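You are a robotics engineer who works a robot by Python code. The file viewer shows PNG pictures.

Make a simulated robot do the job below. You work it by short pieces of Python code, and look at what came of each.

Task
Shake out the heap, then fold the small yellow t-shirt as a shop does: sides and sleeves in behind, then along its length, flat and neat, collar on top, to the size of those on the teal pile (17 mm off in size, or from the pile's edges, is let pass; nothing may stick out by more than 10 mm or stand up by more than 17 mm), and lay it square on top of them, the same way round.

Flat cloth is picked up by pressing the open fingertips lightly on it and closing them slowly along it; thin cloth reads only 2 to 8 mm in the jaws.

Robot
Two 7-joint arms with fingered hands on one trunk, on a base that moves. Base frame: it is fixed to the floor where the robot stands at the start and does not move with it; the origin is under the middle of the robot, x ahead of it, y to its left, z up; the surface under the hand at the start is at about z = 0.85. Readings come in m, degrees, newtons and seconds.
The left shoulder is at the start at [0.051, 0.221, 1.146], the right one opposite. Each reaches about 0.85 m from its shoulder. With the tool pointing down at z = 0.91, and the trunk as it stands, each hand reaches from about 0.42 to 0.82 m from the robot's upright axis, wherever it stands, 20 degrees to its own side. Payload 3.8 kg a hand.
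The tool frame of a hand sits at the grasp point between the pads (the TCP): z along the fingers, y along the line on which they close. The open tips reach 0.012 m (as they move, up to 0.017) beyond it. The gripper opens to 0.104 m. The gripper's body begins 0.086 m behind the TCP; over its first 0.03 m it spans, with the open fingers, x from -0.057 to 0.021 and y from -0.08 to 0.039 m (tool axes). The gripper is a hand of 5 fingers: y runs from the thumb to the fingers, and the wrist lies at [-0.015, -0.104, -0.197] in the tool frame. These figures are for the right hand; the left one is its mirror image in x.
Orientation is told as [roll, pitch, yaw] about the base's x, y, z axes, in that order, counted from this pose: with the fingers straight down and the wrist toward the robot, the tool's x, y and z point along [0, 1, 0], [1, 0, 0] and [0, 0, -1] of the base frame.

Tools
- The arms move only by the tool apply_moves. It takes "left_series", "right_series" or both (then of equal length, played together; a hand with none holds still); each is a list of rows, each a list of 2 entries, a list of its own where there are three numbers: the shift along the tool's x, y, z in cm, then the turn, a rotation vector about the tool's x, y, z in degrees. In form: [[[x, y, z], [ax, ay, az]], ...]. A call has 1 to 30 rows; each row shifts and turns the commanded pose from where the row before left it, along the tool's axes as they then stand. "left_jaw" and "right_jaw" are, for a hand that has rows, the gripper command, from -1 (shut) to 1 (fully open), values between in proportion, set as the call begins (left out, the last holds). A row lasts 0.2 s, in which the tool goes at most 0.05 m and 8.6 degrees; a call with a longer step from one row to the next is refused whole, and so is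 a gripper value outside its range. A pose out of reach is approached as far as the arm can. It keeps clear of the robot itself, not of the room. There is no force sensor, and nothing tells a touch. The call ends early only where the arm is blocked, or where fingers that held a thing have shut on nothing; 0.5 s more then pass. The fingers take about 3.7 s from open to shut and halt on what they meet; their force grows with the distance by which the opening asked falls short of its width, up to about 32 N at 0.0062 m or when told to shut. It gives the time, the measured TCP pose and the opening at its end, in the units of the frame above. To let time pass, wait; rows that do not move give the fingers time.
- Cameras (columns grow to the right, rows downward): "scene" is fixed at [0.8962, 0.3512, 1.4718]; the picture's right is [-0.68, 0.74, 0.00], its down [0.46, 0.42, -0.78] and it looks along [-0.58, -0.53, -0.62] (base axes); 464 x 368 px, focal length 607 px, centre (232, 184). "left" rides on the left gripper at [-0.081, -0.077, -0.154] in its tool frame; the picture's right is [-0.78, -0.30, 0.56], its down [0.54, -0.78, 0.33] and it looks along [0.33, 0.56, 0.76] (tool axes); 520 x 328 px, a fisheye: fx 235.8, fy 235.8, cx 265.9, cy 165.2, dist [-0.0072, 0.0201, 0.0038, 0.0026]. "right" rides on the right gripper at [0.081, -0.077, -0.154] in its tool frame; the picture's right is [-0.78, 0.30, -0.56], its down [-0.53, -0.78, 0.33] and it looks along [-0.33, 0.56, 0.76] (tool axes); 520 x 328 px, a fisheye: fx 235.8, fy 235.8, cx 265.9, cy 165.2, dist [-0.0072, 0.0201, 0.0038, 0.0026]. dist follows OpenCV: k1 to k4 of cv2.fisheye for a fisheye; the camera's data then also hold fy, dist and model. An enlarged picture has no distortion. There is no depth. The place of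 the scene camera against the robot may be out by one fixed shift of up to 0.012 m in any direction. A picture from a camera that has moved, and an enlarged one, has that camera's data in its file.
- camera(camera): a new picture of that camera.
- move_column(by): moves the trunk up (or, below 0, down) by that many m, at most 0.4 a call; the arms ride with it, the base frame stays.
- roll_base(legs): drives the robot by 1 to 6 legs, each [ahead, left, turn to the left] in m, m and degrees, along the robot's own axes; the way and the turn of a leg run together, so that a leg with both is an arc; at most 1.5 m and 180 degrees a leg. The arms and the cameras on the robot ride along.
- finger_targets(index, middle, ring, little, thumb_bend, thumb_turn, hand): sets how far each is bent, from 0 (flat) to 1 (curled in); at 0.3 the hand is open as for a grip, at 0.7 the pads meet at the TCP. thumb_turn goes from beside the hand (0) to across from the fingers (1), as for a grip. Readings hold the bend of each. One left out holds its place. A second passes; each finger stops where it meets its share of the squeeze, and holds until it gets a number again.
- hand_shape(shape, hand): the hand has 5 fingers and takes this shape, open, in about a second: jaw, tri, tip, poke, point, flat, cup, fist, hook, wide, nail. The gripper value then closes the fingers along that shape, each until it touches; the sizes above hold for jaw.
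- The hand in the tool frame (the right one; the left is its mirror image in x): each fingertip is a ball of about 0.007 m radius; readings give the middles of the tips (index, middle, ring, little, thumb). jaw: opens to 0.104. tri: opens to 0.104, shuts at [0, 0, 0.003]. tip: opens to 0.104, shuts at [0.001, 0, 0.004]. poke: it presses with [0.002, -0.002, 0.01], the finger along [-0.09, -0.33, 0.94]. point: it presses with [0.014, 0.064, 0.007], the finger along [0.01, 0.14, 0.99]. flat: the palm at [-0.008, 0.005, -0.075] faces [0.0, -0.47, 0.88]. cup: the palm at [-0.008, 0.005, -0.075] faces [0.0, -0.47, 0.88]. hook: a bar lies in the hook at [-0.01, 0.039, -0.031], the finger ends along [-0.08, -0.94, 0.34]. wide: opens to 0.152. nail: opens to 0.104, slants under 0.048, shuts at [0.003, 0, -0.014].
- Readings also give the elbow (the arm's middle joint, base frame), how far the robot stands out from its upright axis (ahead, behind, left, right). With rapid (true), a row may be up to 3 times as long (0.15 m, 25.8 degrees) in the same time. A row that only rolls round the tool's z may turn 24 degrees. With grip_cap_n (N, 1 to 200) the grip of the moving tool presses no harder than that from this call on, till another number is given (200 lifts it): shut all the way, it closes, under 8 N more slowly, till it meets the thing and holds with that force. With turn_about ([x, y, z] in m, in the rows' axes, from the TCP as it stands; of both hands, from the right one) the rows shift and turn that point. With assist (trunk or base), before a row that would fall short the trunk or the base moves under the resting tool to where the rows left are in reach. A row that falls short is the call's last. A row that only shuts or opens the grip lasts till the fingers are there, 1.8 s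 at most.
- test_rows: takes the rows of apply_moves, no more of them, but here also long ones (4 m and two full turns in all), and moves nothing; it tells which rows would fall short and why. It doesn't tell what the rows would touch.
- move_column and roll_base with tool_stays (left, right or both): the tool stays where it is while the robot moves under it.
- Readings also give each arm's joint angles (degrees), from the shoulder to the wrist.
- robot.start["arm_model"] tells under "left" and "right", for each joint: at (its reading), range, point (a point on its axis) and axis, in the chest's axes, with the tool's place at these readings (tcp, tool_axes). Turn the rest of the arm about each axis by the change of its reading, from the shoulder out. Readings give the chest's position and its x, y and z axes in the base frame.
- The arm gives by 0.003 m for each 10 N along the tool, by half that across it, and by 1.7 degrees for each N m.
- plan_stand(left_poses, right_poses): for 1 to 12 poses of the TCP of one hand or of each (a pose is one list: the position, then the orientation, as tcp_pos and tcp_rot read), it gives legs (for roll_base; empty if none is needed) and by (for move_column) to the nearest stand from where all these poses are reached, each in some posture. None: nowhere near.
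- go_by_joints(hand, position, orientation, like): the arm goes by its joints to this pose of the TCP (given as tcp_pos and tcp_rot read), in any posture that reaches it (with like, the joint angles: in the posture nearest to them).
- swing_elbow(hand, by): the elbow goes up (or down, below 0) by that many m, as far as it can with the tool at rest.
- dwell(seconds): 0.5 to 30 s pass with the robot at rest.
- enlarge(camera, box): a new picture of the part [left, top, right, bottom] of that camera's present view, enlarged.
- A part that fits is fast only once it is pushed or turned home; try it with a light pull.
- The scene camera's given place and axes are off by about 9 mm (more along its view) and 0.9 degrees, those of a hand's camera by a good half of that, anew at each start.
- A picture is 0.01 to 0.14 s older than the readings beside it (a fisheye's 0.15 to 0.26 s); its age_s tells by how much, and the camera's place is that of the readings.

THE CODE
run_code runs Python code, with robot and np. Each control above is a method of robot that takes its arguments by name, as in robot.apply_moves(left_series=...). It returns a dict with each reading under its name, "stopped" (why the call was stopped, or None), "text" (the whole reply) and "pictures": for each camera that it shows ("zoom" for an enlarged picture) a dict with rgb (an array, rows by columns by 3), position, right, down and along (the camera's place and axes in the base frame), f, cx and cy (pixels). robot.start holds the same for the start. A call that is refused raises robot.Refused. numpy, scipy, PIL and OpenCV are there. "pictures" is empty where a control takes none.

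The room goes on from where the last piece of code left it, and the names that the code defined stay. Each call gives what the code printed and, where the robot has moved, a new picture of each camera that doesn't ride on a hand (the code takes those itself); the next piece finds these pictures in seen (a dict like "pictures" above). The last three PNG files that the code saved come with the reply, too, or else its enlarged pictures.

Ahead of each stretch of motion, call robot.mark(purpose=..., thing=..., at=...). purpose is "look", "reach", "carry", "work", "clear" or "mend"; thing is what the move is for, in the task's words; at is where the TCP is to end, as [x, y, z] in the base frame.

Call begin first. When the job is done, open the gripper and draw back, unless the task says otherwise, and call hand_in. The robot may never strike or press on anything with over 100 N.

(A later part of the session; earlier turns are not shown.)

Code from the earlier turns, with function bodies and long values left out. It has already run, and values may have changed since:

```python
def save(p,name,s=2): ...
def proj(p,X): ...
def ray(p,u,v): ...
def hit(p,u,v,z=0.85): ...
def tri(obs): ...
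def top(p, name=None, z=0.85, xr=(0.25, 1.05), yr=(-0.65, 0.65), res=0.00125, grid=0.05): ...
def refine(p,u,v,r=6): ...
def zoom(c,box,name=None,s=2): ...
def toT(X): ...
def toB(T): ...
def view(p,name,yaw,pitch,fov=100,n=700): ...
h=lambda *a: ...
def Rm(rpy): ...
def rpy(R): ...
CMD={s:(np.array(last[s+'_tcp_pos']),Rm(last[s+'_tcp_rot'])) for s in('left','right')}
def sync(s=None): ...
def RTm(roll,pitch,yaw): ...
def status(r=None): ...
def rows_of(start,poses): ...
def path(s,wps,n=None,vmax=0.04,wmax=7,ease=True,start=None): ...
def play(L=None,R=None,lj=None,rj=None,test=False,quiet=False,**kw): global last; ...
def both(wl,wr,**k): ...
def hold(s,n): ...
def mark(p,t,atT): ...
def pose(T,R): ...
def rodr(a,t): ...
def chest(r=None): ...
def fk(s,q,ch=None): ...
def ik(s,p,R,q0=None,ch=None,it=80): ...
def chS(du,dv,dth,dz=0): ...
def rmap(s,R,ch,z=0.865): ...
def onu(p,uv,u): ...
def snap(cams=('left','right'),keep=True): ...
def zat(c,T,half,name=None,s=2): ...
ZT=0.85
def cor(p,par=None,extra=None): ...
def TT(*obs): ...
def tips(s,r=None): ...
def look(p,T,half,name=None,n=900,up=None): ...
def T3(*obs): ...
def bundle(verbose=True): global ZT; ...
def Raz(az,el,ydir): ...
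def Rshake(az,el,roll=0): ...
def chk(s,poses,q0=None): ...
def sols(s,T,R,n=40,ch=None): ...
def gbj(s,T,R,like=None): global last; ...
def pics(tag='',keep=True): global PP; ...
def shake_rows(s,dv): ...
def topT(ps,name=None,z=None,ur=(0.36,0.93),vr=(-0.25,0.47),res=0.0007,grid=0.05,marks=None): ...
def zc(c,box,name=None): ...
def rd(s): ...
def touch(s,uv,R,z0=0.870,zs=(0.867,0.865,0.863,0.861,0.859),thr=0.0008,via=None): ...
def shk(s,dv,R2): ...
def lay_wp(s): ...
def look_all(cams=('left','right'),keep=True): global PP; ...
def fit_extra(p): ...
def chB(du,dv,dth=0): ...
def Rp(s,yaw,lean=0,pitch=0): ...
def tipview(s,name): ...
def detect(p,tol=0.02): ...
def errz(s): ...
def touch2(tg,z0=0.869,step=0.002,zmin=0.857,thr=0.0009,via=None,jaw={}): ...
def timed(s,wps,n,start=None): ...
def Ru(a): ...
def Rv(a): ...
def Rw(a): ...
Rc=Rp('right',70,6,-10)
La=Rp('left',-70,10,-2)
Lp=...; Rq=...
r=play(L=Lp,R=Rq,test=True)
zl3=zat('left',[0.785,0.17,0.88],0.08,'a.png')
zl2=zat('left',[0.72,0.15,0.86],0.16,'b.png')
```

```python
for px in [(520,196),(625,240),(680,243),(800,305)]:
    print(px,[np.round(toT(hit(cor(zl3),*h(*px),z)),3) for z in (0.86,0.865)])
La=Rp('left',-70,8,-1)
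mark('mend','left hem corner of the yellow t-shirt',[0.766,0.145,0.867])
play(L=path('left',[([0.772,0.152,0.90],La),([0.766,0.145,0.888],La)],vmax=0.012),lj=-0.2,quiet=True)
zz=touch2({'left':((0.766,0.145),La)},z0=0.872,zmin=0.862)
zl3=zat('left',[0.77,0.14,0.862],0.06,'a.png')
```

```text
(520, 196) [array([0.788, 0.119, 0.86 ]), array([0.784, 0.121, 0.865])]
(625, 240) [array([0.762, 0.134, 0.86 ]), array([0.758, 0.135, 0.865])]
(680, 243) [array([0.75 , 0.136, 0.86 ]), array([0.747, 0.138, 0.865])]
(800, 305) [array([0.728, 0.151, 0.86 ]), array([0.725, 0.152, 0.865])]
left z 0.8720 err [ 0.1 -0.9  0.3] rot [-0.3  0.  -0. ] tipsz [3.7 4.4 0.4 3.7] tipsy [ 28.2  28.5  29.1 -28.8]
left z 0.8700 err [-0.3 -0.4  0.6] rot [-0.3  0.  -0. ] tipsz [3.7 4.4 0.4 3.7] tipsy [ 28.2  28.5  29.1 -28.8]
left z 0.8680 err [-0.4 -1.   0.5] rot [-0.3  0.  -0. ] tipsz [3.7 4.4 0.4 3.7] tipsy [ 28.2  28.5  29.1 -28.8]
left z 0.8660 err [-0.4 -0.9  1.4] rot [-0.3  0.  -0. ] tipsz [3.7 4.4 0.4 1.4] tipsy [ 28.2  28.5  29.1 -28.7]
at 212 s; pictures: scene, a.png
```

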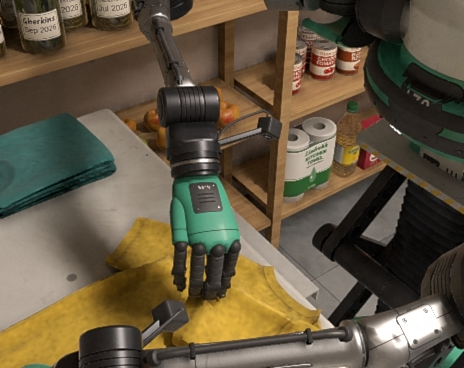

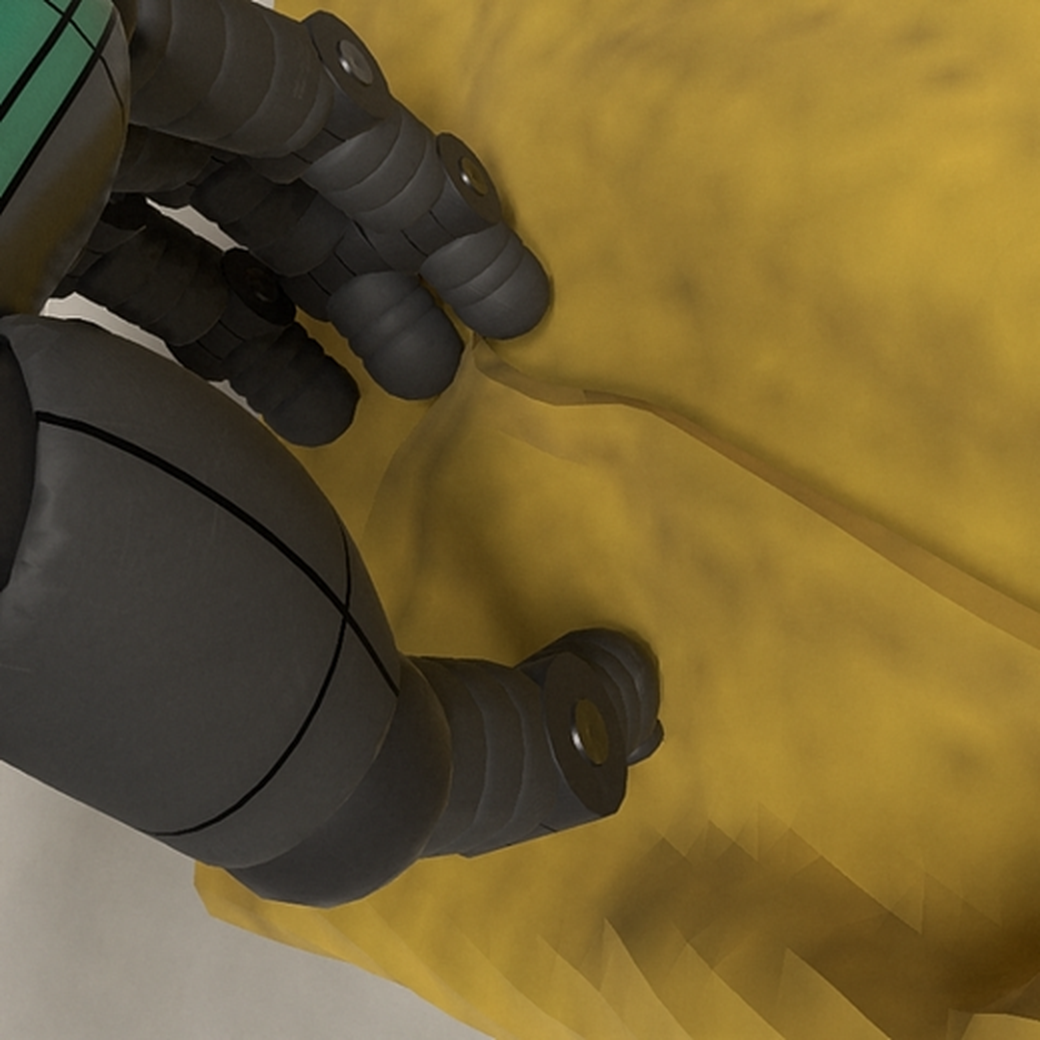

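```python
play(L=[(toB([0.766,0.145,0.8665]),La)],lj=-1,quiet=True); print(rd('left'))
mark('mend','left hem corner of the yellow t-shirt (draw the flap straight)',[0.81,0.17,0.88])
play(L=path('left',[([0.77,0.15,0.885],La),([0.78,0.168,0.90],Rp('left',-66,12,-1))],vmax=0.015))
zl3=zat('left',[0.78,0.16,0.88],0.08,'a.png')
```

```text
z 0.8665 err [-0.4 -1.   0.4] rot [-0.3  0.  -0. ] tipsz [ 2.9  0.5  0.3 -3.9] tipsy [14.1 11.1 12.6  0.9]
left T [0.78   0.1674 0.9001] rotT [ 12.   -1.3 -65.9] err [ 0.  -0.6  0.1] w 0.0048 q [81.3, 14.7, -62.3, 48.9, 78.7, -59.1, -44.8] elb [0.41 0.39 1.08]
right T [0.5217 0.1087 0.9047] rotT [-5.7 -9.9 70. ] err [-0.3  0.7 -0.3] w 0.0 q [87.0, 52.4, -89.4, 121.6, 73.4, -39.7, 1.2] elb [ 0.33 -0.31  1.11]
t 215.2 stopped None
at 215 s; pictures: scene, a.png
```

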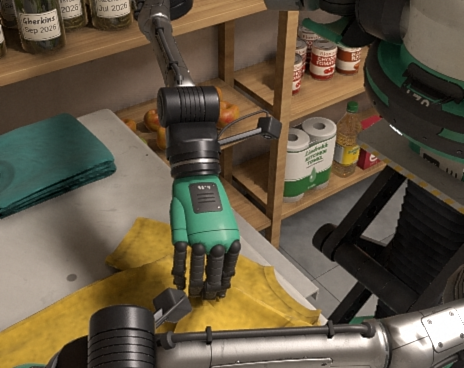

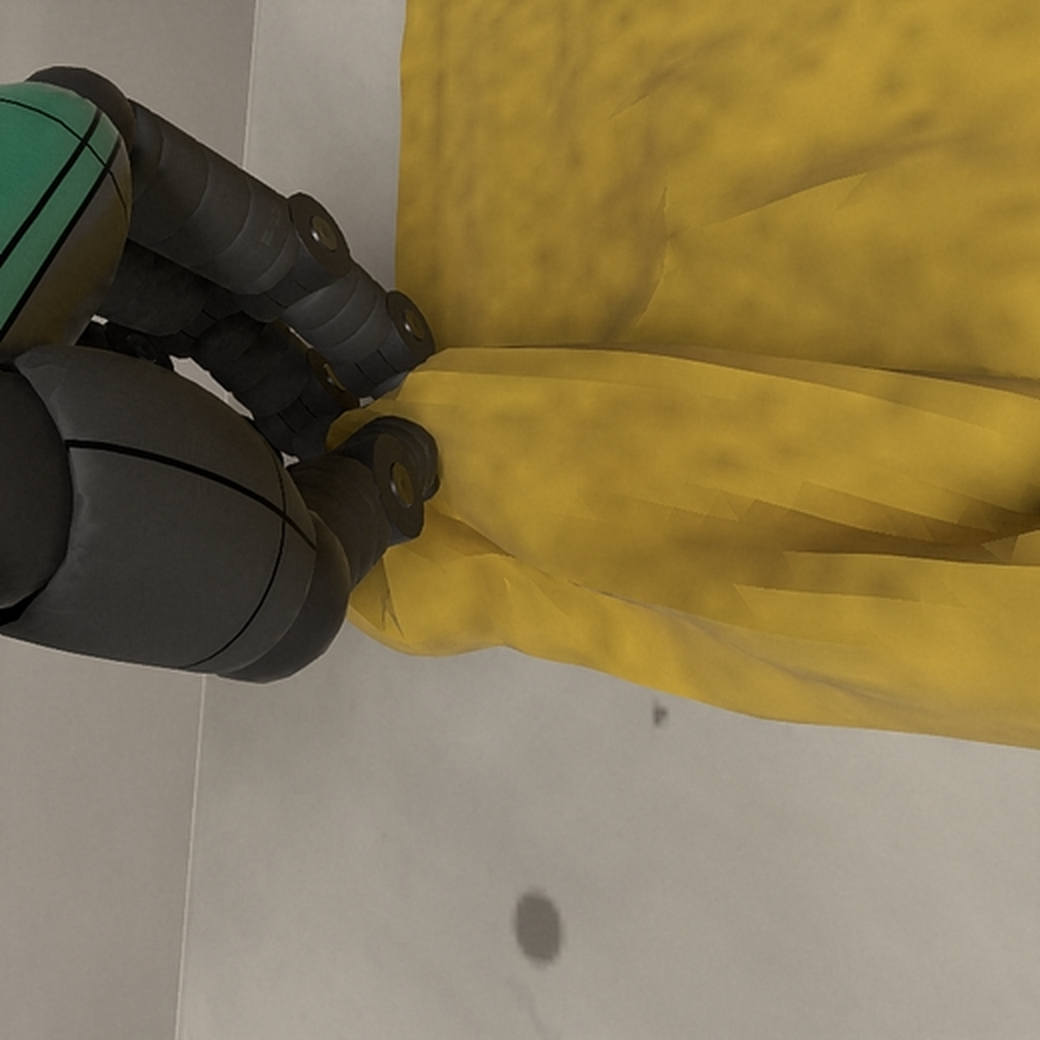

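```python
Lb=Rp('left',-54,21,0)
Lp=path('left',[([0.795,0.20,0.908],Rp('left',-60,17,0)),([0.81,0.222,0.905],Lb)],vmax=0.012)
r=play(L=Lp,test=True)
if 'every row' in r['text']:
    play(L=Lp)
    zl3=zat('left',[0.785,0.20,0.88],0.08,'a.png')
    zl2=zat('left',[0.68,0.17,0.86],0.14,'b.png')
    zs=zc('scene',[0,200,350,368],'c.png')
```

```text
every row is in reach
left fingertips at the last pose, as now bent (base frame): [[0.838, 0.055, 0.899], [0.851, 0.066, 0.907], [0.861, 0.075, 0.915], [0.872, 0.078, 0.932], [0.838, 0.065, 0.908]]
left T [0.8102 0.2211 0.9045] rotT [ 20.8  -0.1 -54.3] err [ 0.2 -0.9 -0.5] w 0.0048 q [82.3, 20.3, -67.9, 54.5, 67.1, -52.5, -30.3] elb [0.41 0.42 1.08]
right T [0.5219 0.1088 0.9048] rotT [-5.7 -9.9 70. ] err [-0.1  0.8 -0.2] w 0.0 q [86.9, 52.4, -89.5, 121.5, 73.3, -39.6, 1.1] elb [ 0.33 -0.31  1.11]
t 217.2 stopped None
at 217 s; pictures: scene, a.png, b.png, c.png
```

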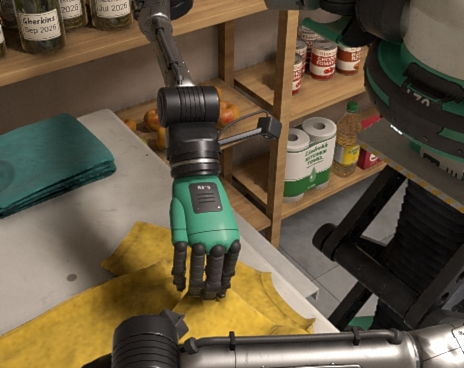

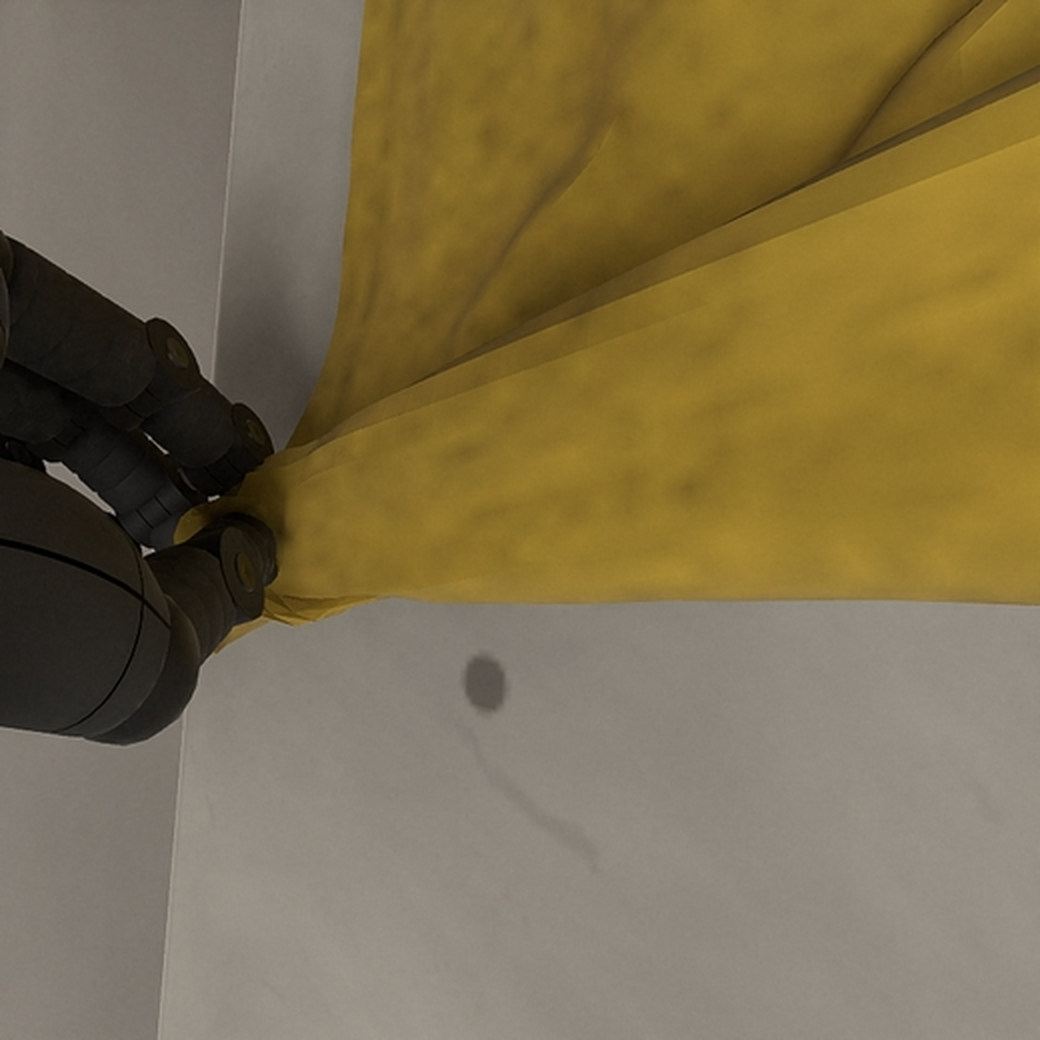

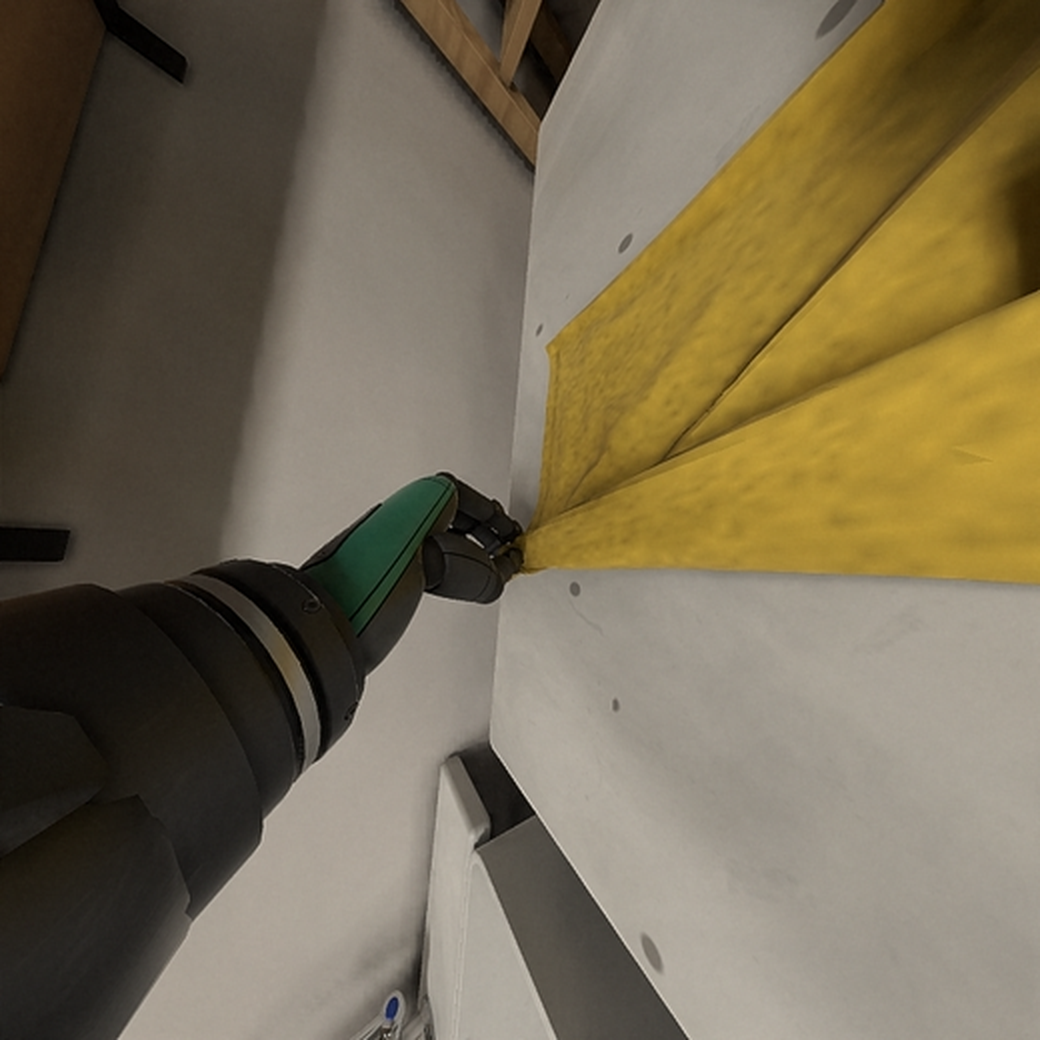

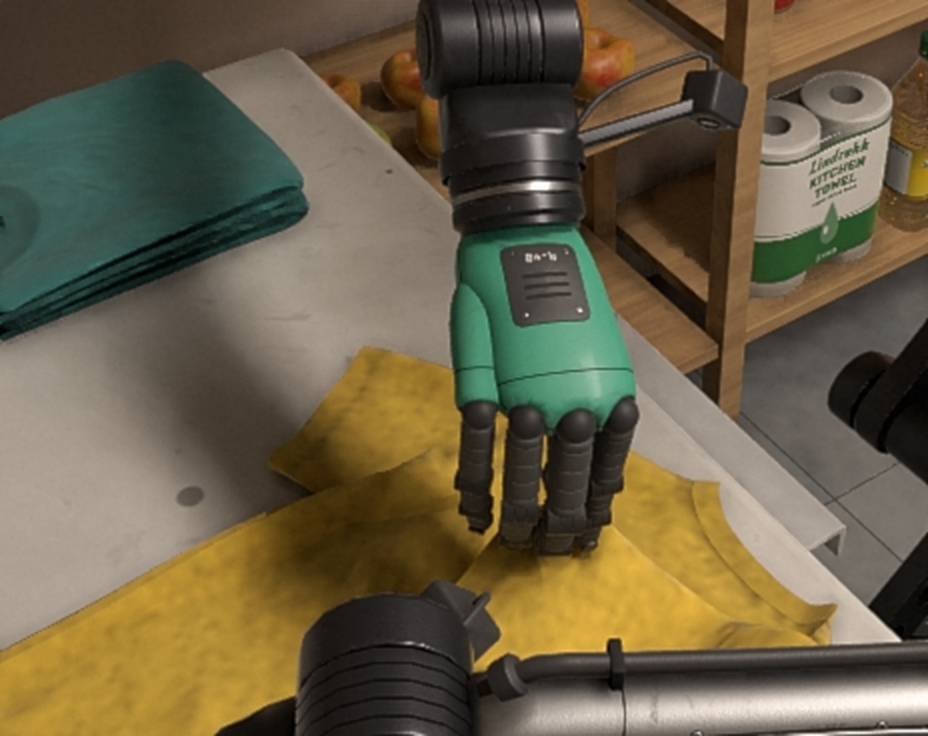

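```python
zr=zat('right',[0.50,0.15,0.87],0.14,'b.png')
topT([zl2],'a.png',z=0.859,ur=(0.38,0.90),vr=(-0.16,0.30),res=0.0005,grid=0.02)
topT([zr,zs],'c.png',z=0.859,ur=(0.38,0.90),vr=(-0.16,0.30),res=0.0005,grid=0.02);
```

```text
at 217 s; pictures: b.png, a.png, c.png
```

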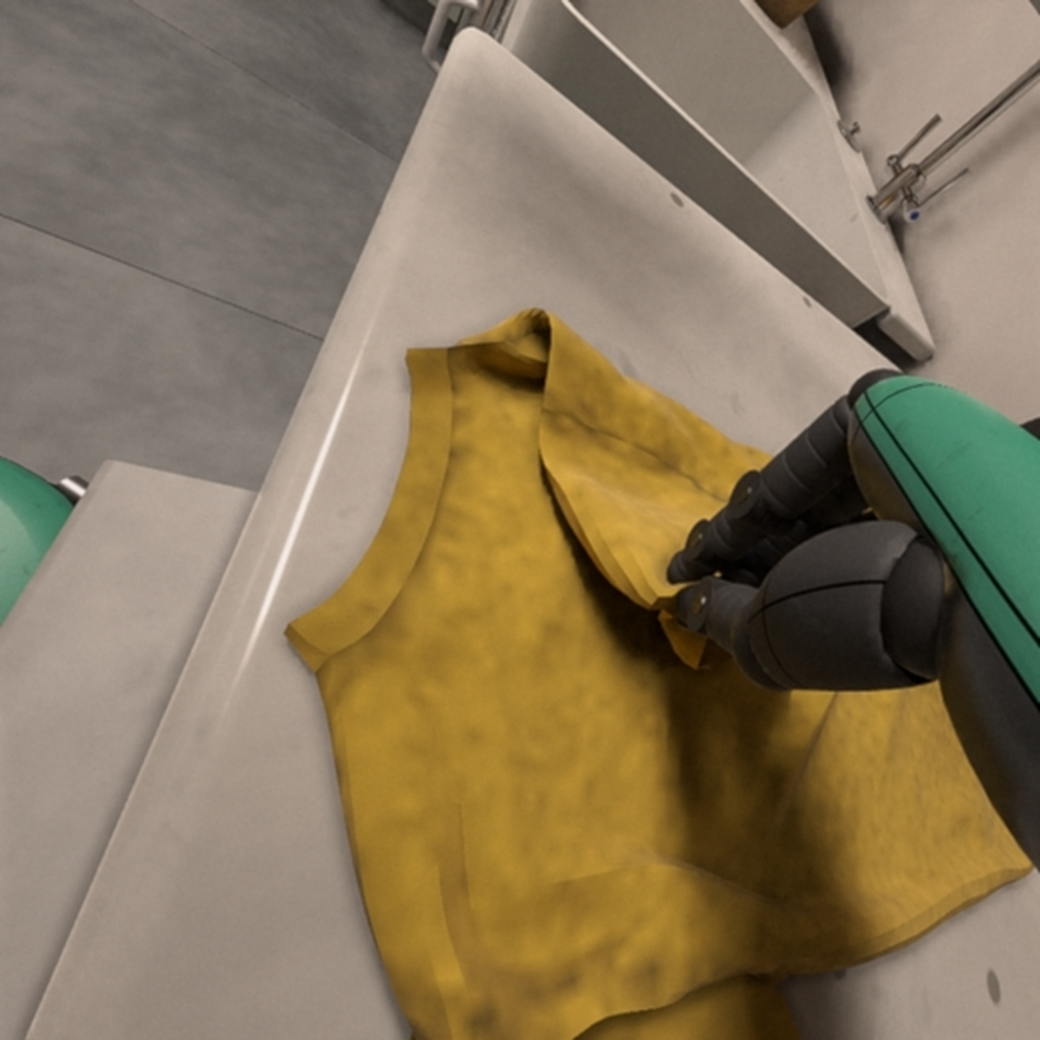

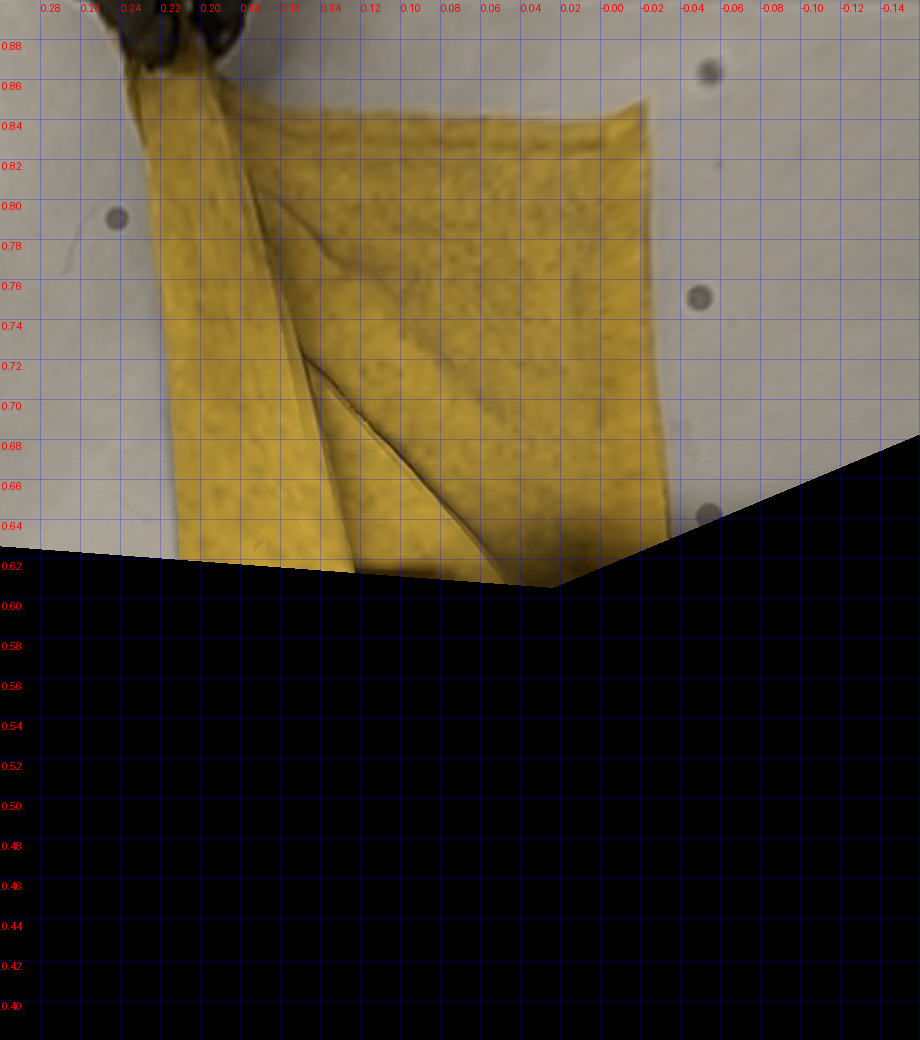

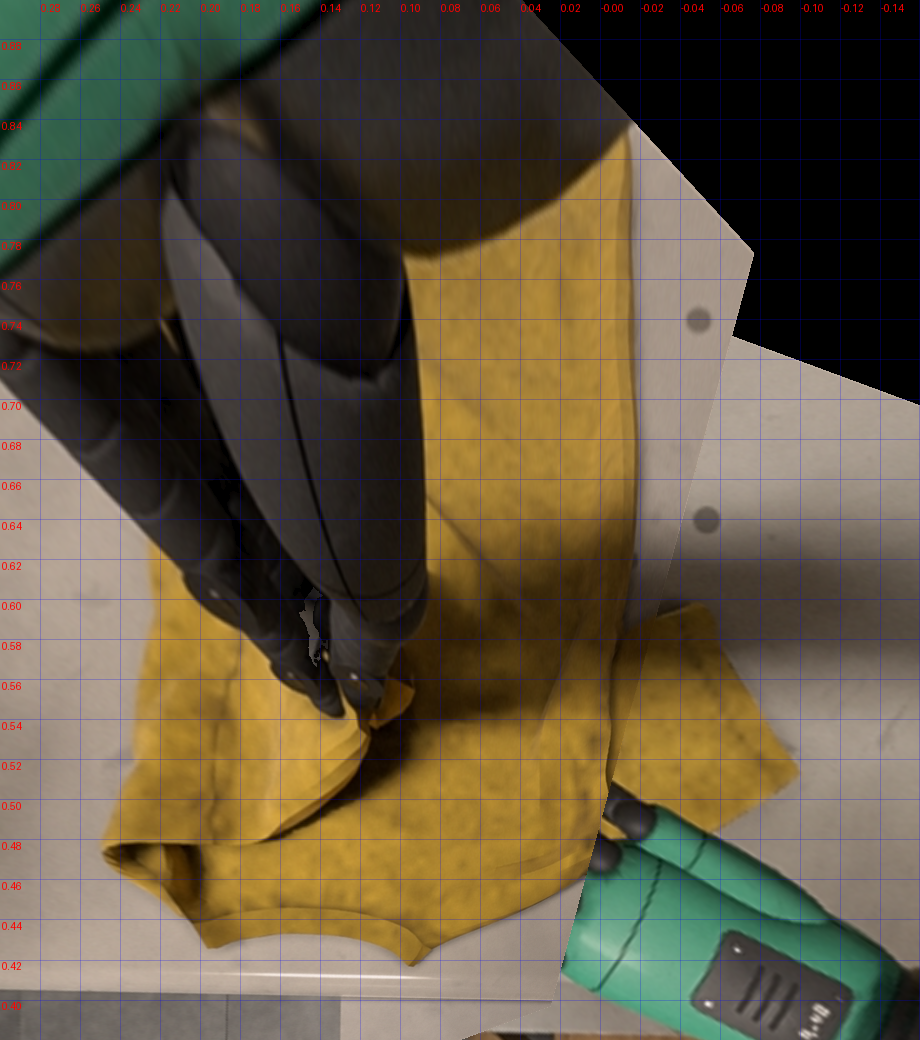

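```python
mark('work','left side of the yellow t-shirt (lay it in)',[0.806,0.185,0.876])
Lp,Rq=both([([0.807,0.198,0.893],Lb),([0.806,0.186,0.877],Lb)],[([0.527,0.105,0.893],Rc),([0.529,0.104,0.879],Rp('right',70,6,-14))],vmax=0.01)
play(L=Lp,R=Rq)
zl2=zat('left',[0.70,0.15,0.86],0.16,'b.png')
zr=zat('right',[0.50,0.15,0.87],0.13,'c.png')
topT([zl2,zr],'a.png',z=0.861,ur=(0.38,0.90),vr=(-0.16,0.30),res=0.0005,grid=0.02);
```

```text
left T [0.8057 0.1856 0.8769] rotT [ 20.8  -0.1 -53.8] err [-0.3 -0.4 -0.1] w 0.0048 q [80.5, 15.8, -69.3, 52.4, 63.1, -49.9, -26.2] elb [0.41 0.39 1.07]
right T [0.5287 0.1049 0.8788] rotT [ -6.  -14.   70.2] err [-0.3  0.9 -0.2] w 0.0 q [82.2, 54.2, -90.5, 119.8, 71.4, -31.8, -2.8] elb [ 0.32 -0.32  1.09]
t 219.2 stopped None
at 219 s; pictures: scene, b.png, c.png, a.png
```

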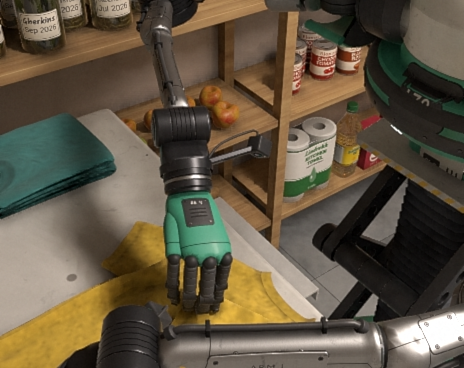

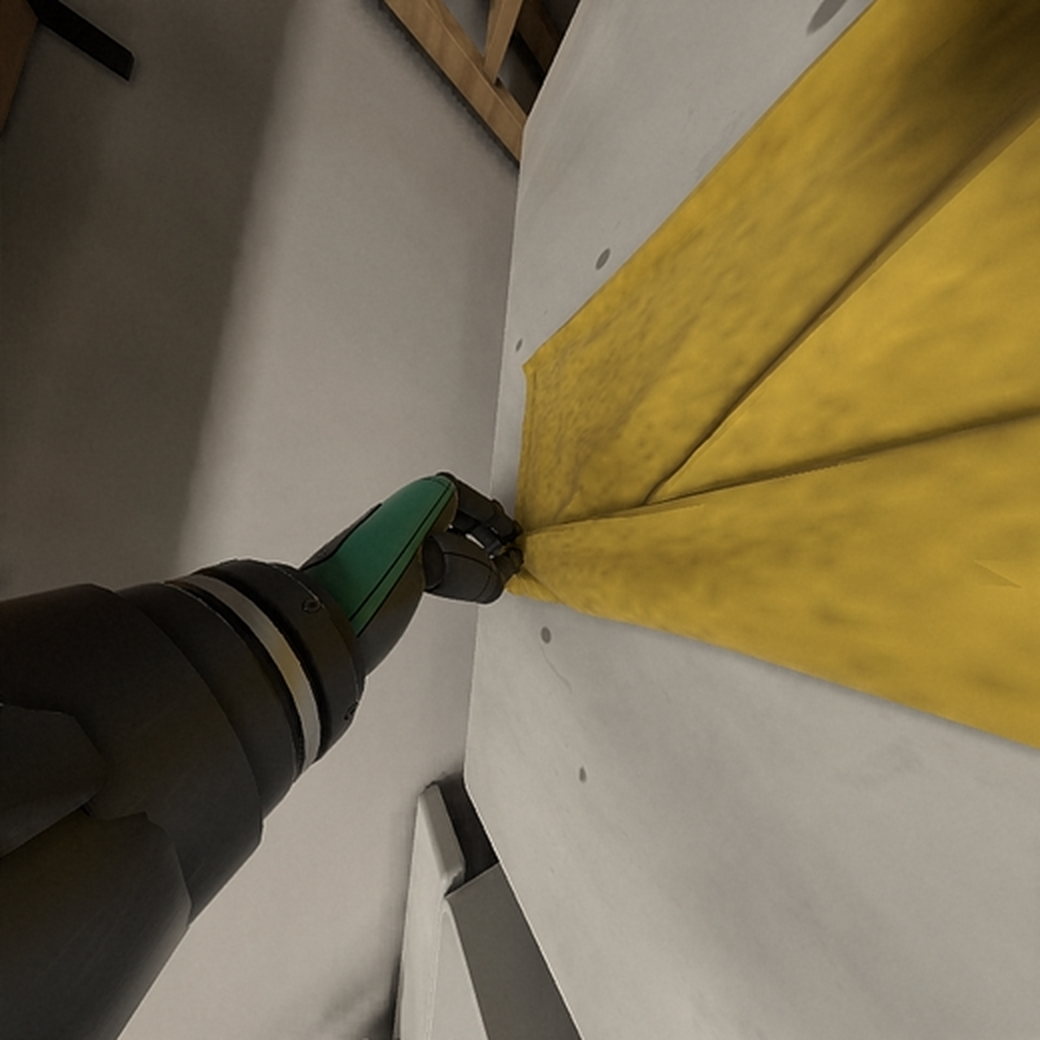

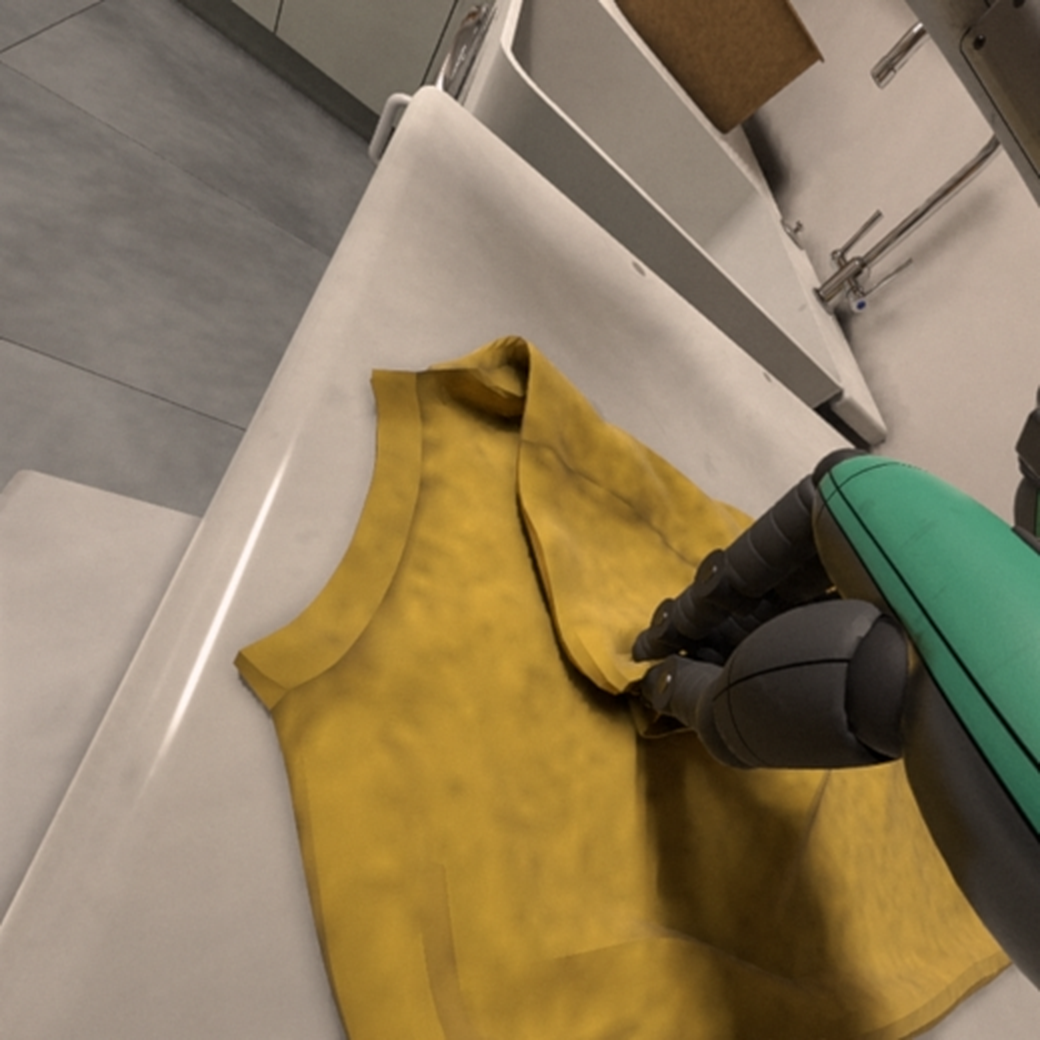

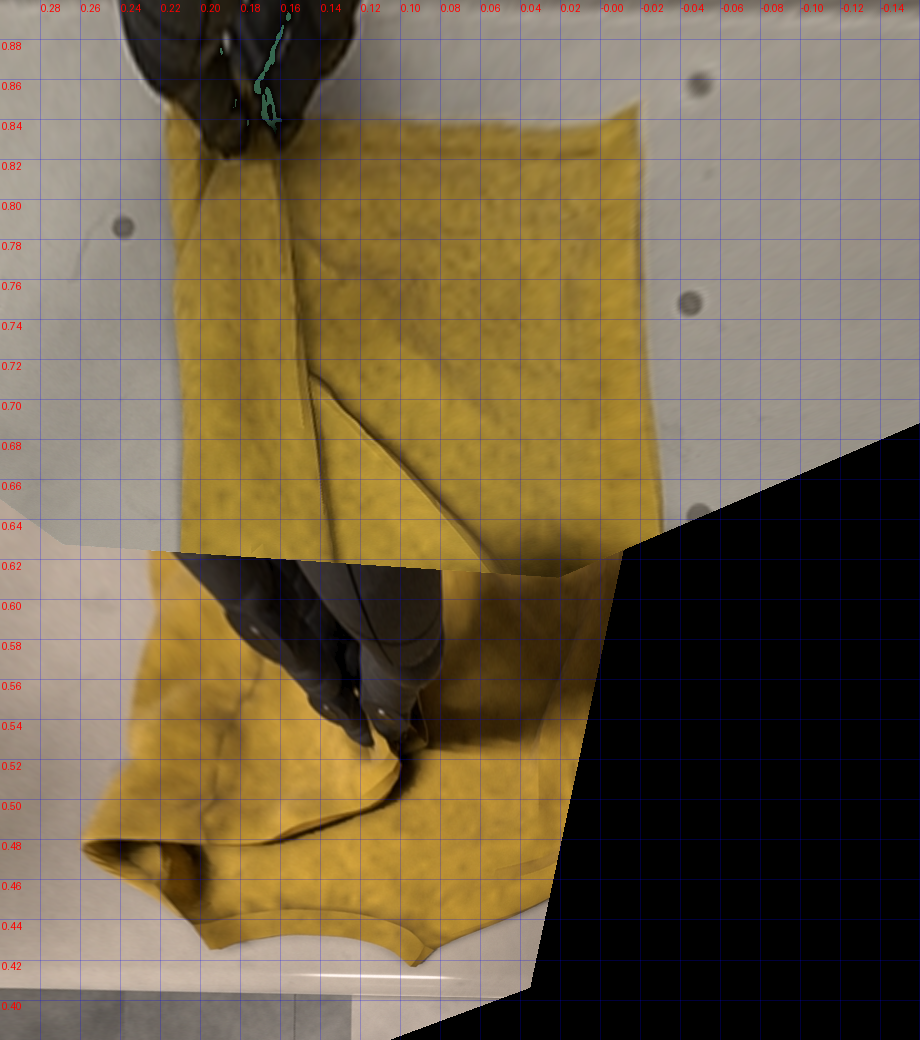

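```python
mark('clear','left side of the yellow t-shirt',[0.60,-0.06,0.98])
Rd=Rp('right',70,6,-10)
# open while the finger that lies on the flap side brushes inward
Lp=timed('left',[([0.812,0.170,0.877],Lb),([0.818,0.152,0.877],Lb),([0.82,0.135,0.879],Lb)],7)
Rq=timed('right',[([0.533,0.088,0.878],Rd),([0.532,0.070,0.877],Rd),([0.53,0.052,0.879],Rd)],7)
play(L=hold('left',1)+Lp,R=[(toB([0.533,0.101,0.879]),CMD['right'][1])]+Rq,lj=-0.35,rj=-0.35,quiet=True)
Lp,Rq=both([([0.815,0.13,0.91],Lb),([0.72,0.17,0.99],Rp('left',-60,5,0))],[([0.53,0.04,0.91],Rd),([0.60,-0.08,0.99],Rp('right',62,8,-4))],vmax=0.035)
play(L=Lp,R=Rq)
PP=snap(('left','right'),keep=False); save(PP['left'],'b.png'); save(PP['right'],'c.png')
zs=zc('scene',[0,170,350,368],'a.png')
```

```text
left T [0.7197 0.1698 0.9902] rotT [  5.3  -0.3 -60. ] err [-0.3 -0.2  0.2] w 0.0337 q [84.7, 24.5, -60.3, 70.5, 78.3, -71.1, -22.3] elb [0.4  0.44 1.1 ]
right T [ 0.6011 -0.0788  0.9889] rotT [-7.7 -4.1 62.1] err [ 1.1  1.2 -1.1] w 0.0341 q [95.9, 68.6, -82.2, 107.9, 102.0, -55.2, -28.1] elb [ 0.26 -0.36  1.15]
t 223.3 stopped None
at 223 s; pictures: scene, b.png, c.png, a.png
```

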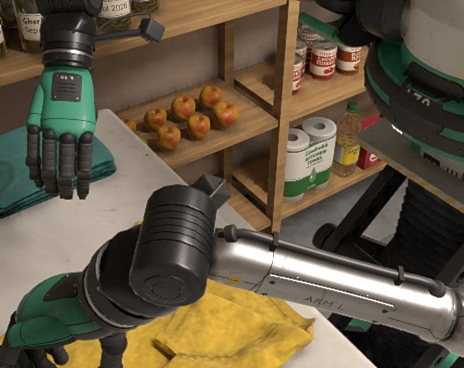

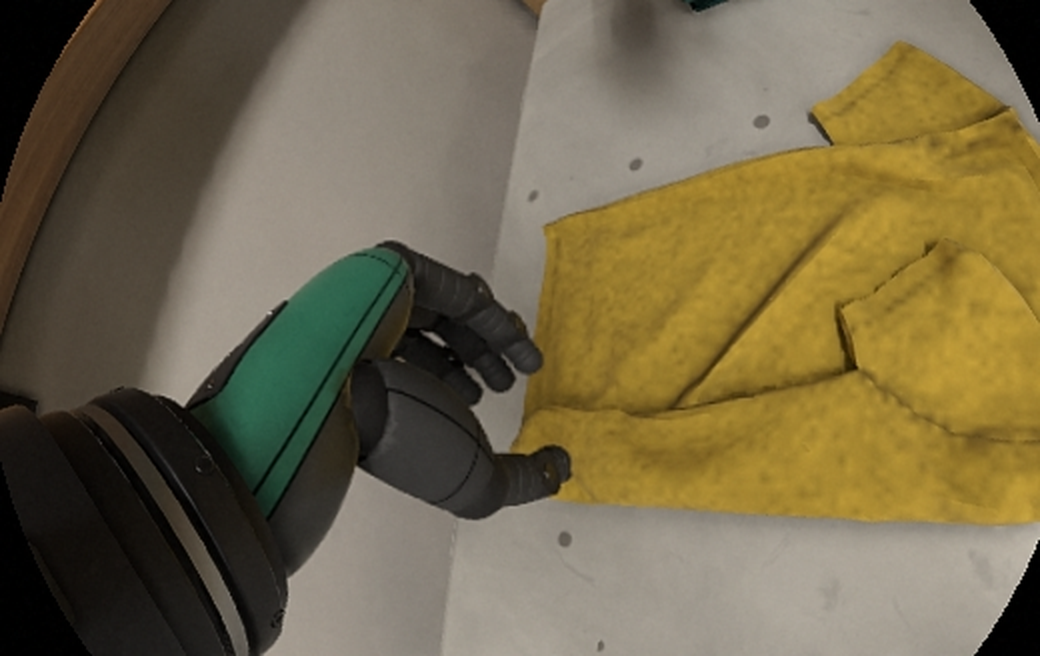

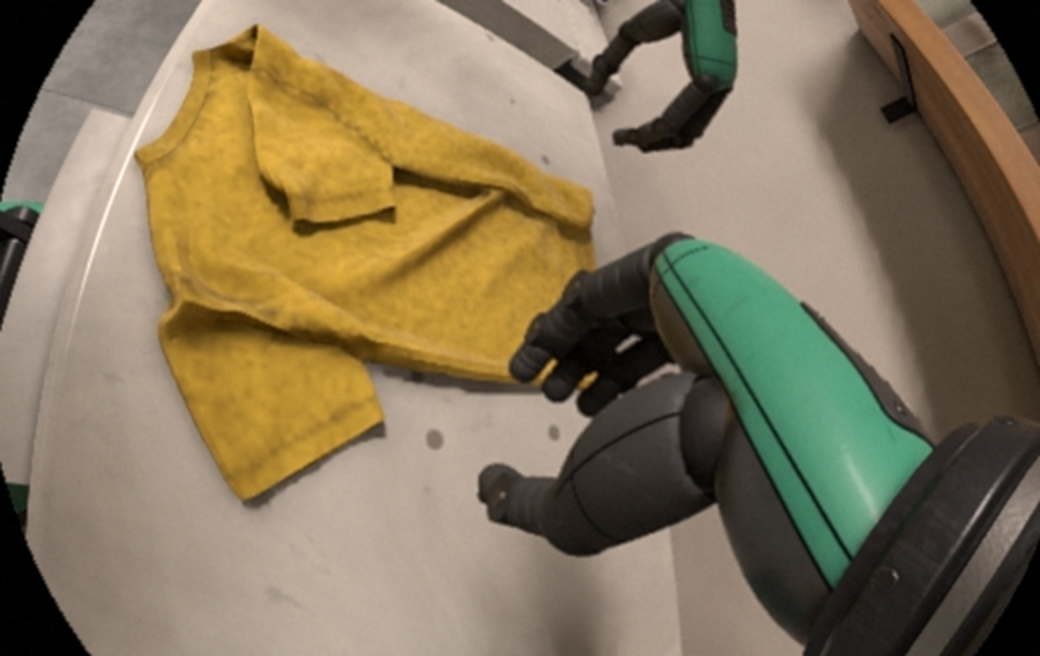

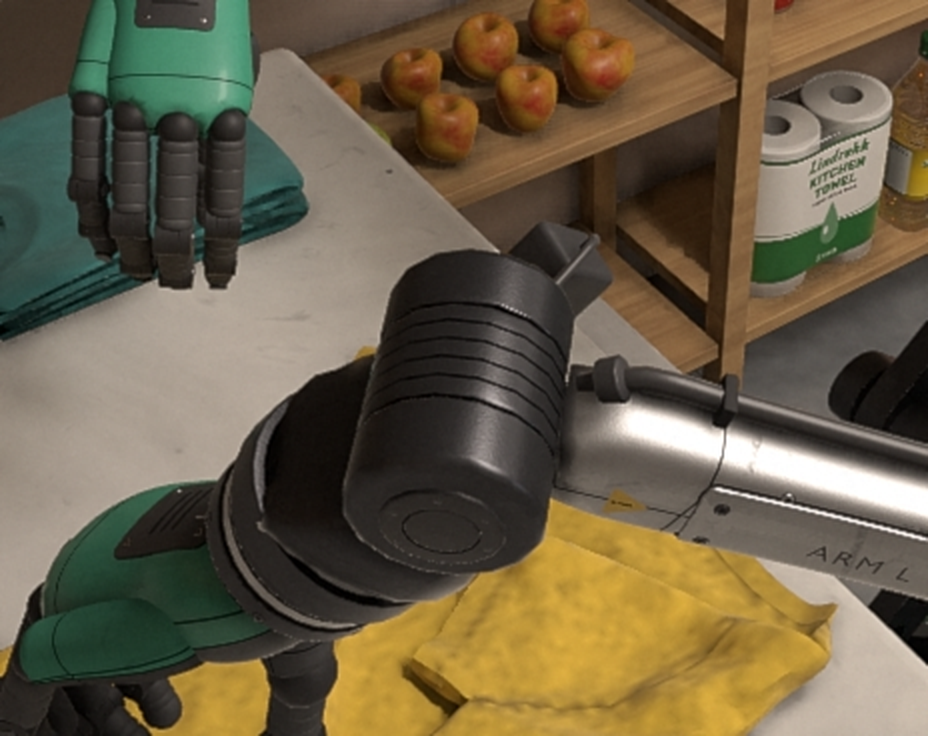

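```python
zl=zc('left',[250,10,520,280])
zr=zc('right',[60,0,320,260],'c.png')
for nm,c,px in [('B','left',(762,121)),('C','left',(636,164)),('D','left',(533,195)),('E','left',(565,539)),('G','left',(600,646)),('B','right',(434,439)),('C','right',(554,432)),('E','right',(546,160))]:
    print(nm,c,np.round(toT(hit(cor(PP[c]),*h(*px),ZT)),4))
topT([zl,PP['left']],'a.png',z=0.859,ur=(0.38,0.90),vr=(-0.16,0.30),res=0.0005,grid=0.02)
topT([zr,PP['right']],'b.png',z=0.859,ur=(0.38,0.90),vr=(-0.16,0.30),res=0.0005,grid=0.02);
print('CT B',TT((PP['left'],901,42),(PP['right'],246,499)))
print('CB B',TT((PP['left'],811,109),(PP['right'],383,421)))
print('CT A',TT((PP['left'],941,240),(PP['right'],293,218)))
print('CB A',TT((PP['left'],841,307),(PP['right'],394,207)))
print('AP A',TT((PP['left'],860,371),(PP['right'],393,166)))
print('F0',TT((zs,831,660),(PP['right'],257,26)))
print('collar L',TT((zs,836,604),(PP['right'],193,52)))
print('wr',TT((PP['left'],680,405),(PP['right'],498,192)))
```

```text
B left [ 0.6373 -0.0641  0.8531]
C left [ 0.7507 -0.0575  0.8531]
D left [ 0.8667 -0.0623  0.8531]
E left [0.792  0.2447 0.8531]
G left [0.7516 0.3174 0.8531]
B right [ 0.6435 -0.0644  0.8531]
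C right [ 0.7575 -0.0585  0.8531]
E right [0.8002 0.2411 0.8531]
CT B (array([ 0.5159, -0.101 ,  0.8628]), [0.0032, 0.0032])
CB B (array([ 0.5991, -0.0554,  0.8639]), [0.0024, 0.0024])
CT A (array([0.5355, 0.065 , 0.8663]), [0.0, 0.0])
CB A (array([0.6049, 0.0963, 0.8675]), [0.0028, 0.0028])
AP A (array([0.5992, 0.1334, 0.8691]), [0.0053, 0.0053])
F0 (array([0.4658, 0.2209, 0.8796]), [0.0056, 0.0056])
collar L (array([0.4292, 0.1898, 0.8609]), [0.0038, 0.0038])
wr (array([0.7065, 0.1477, 0.8683]), [0.0021, 0.0021])
at 223 s; pictures: c.png, a.png, b.png
```

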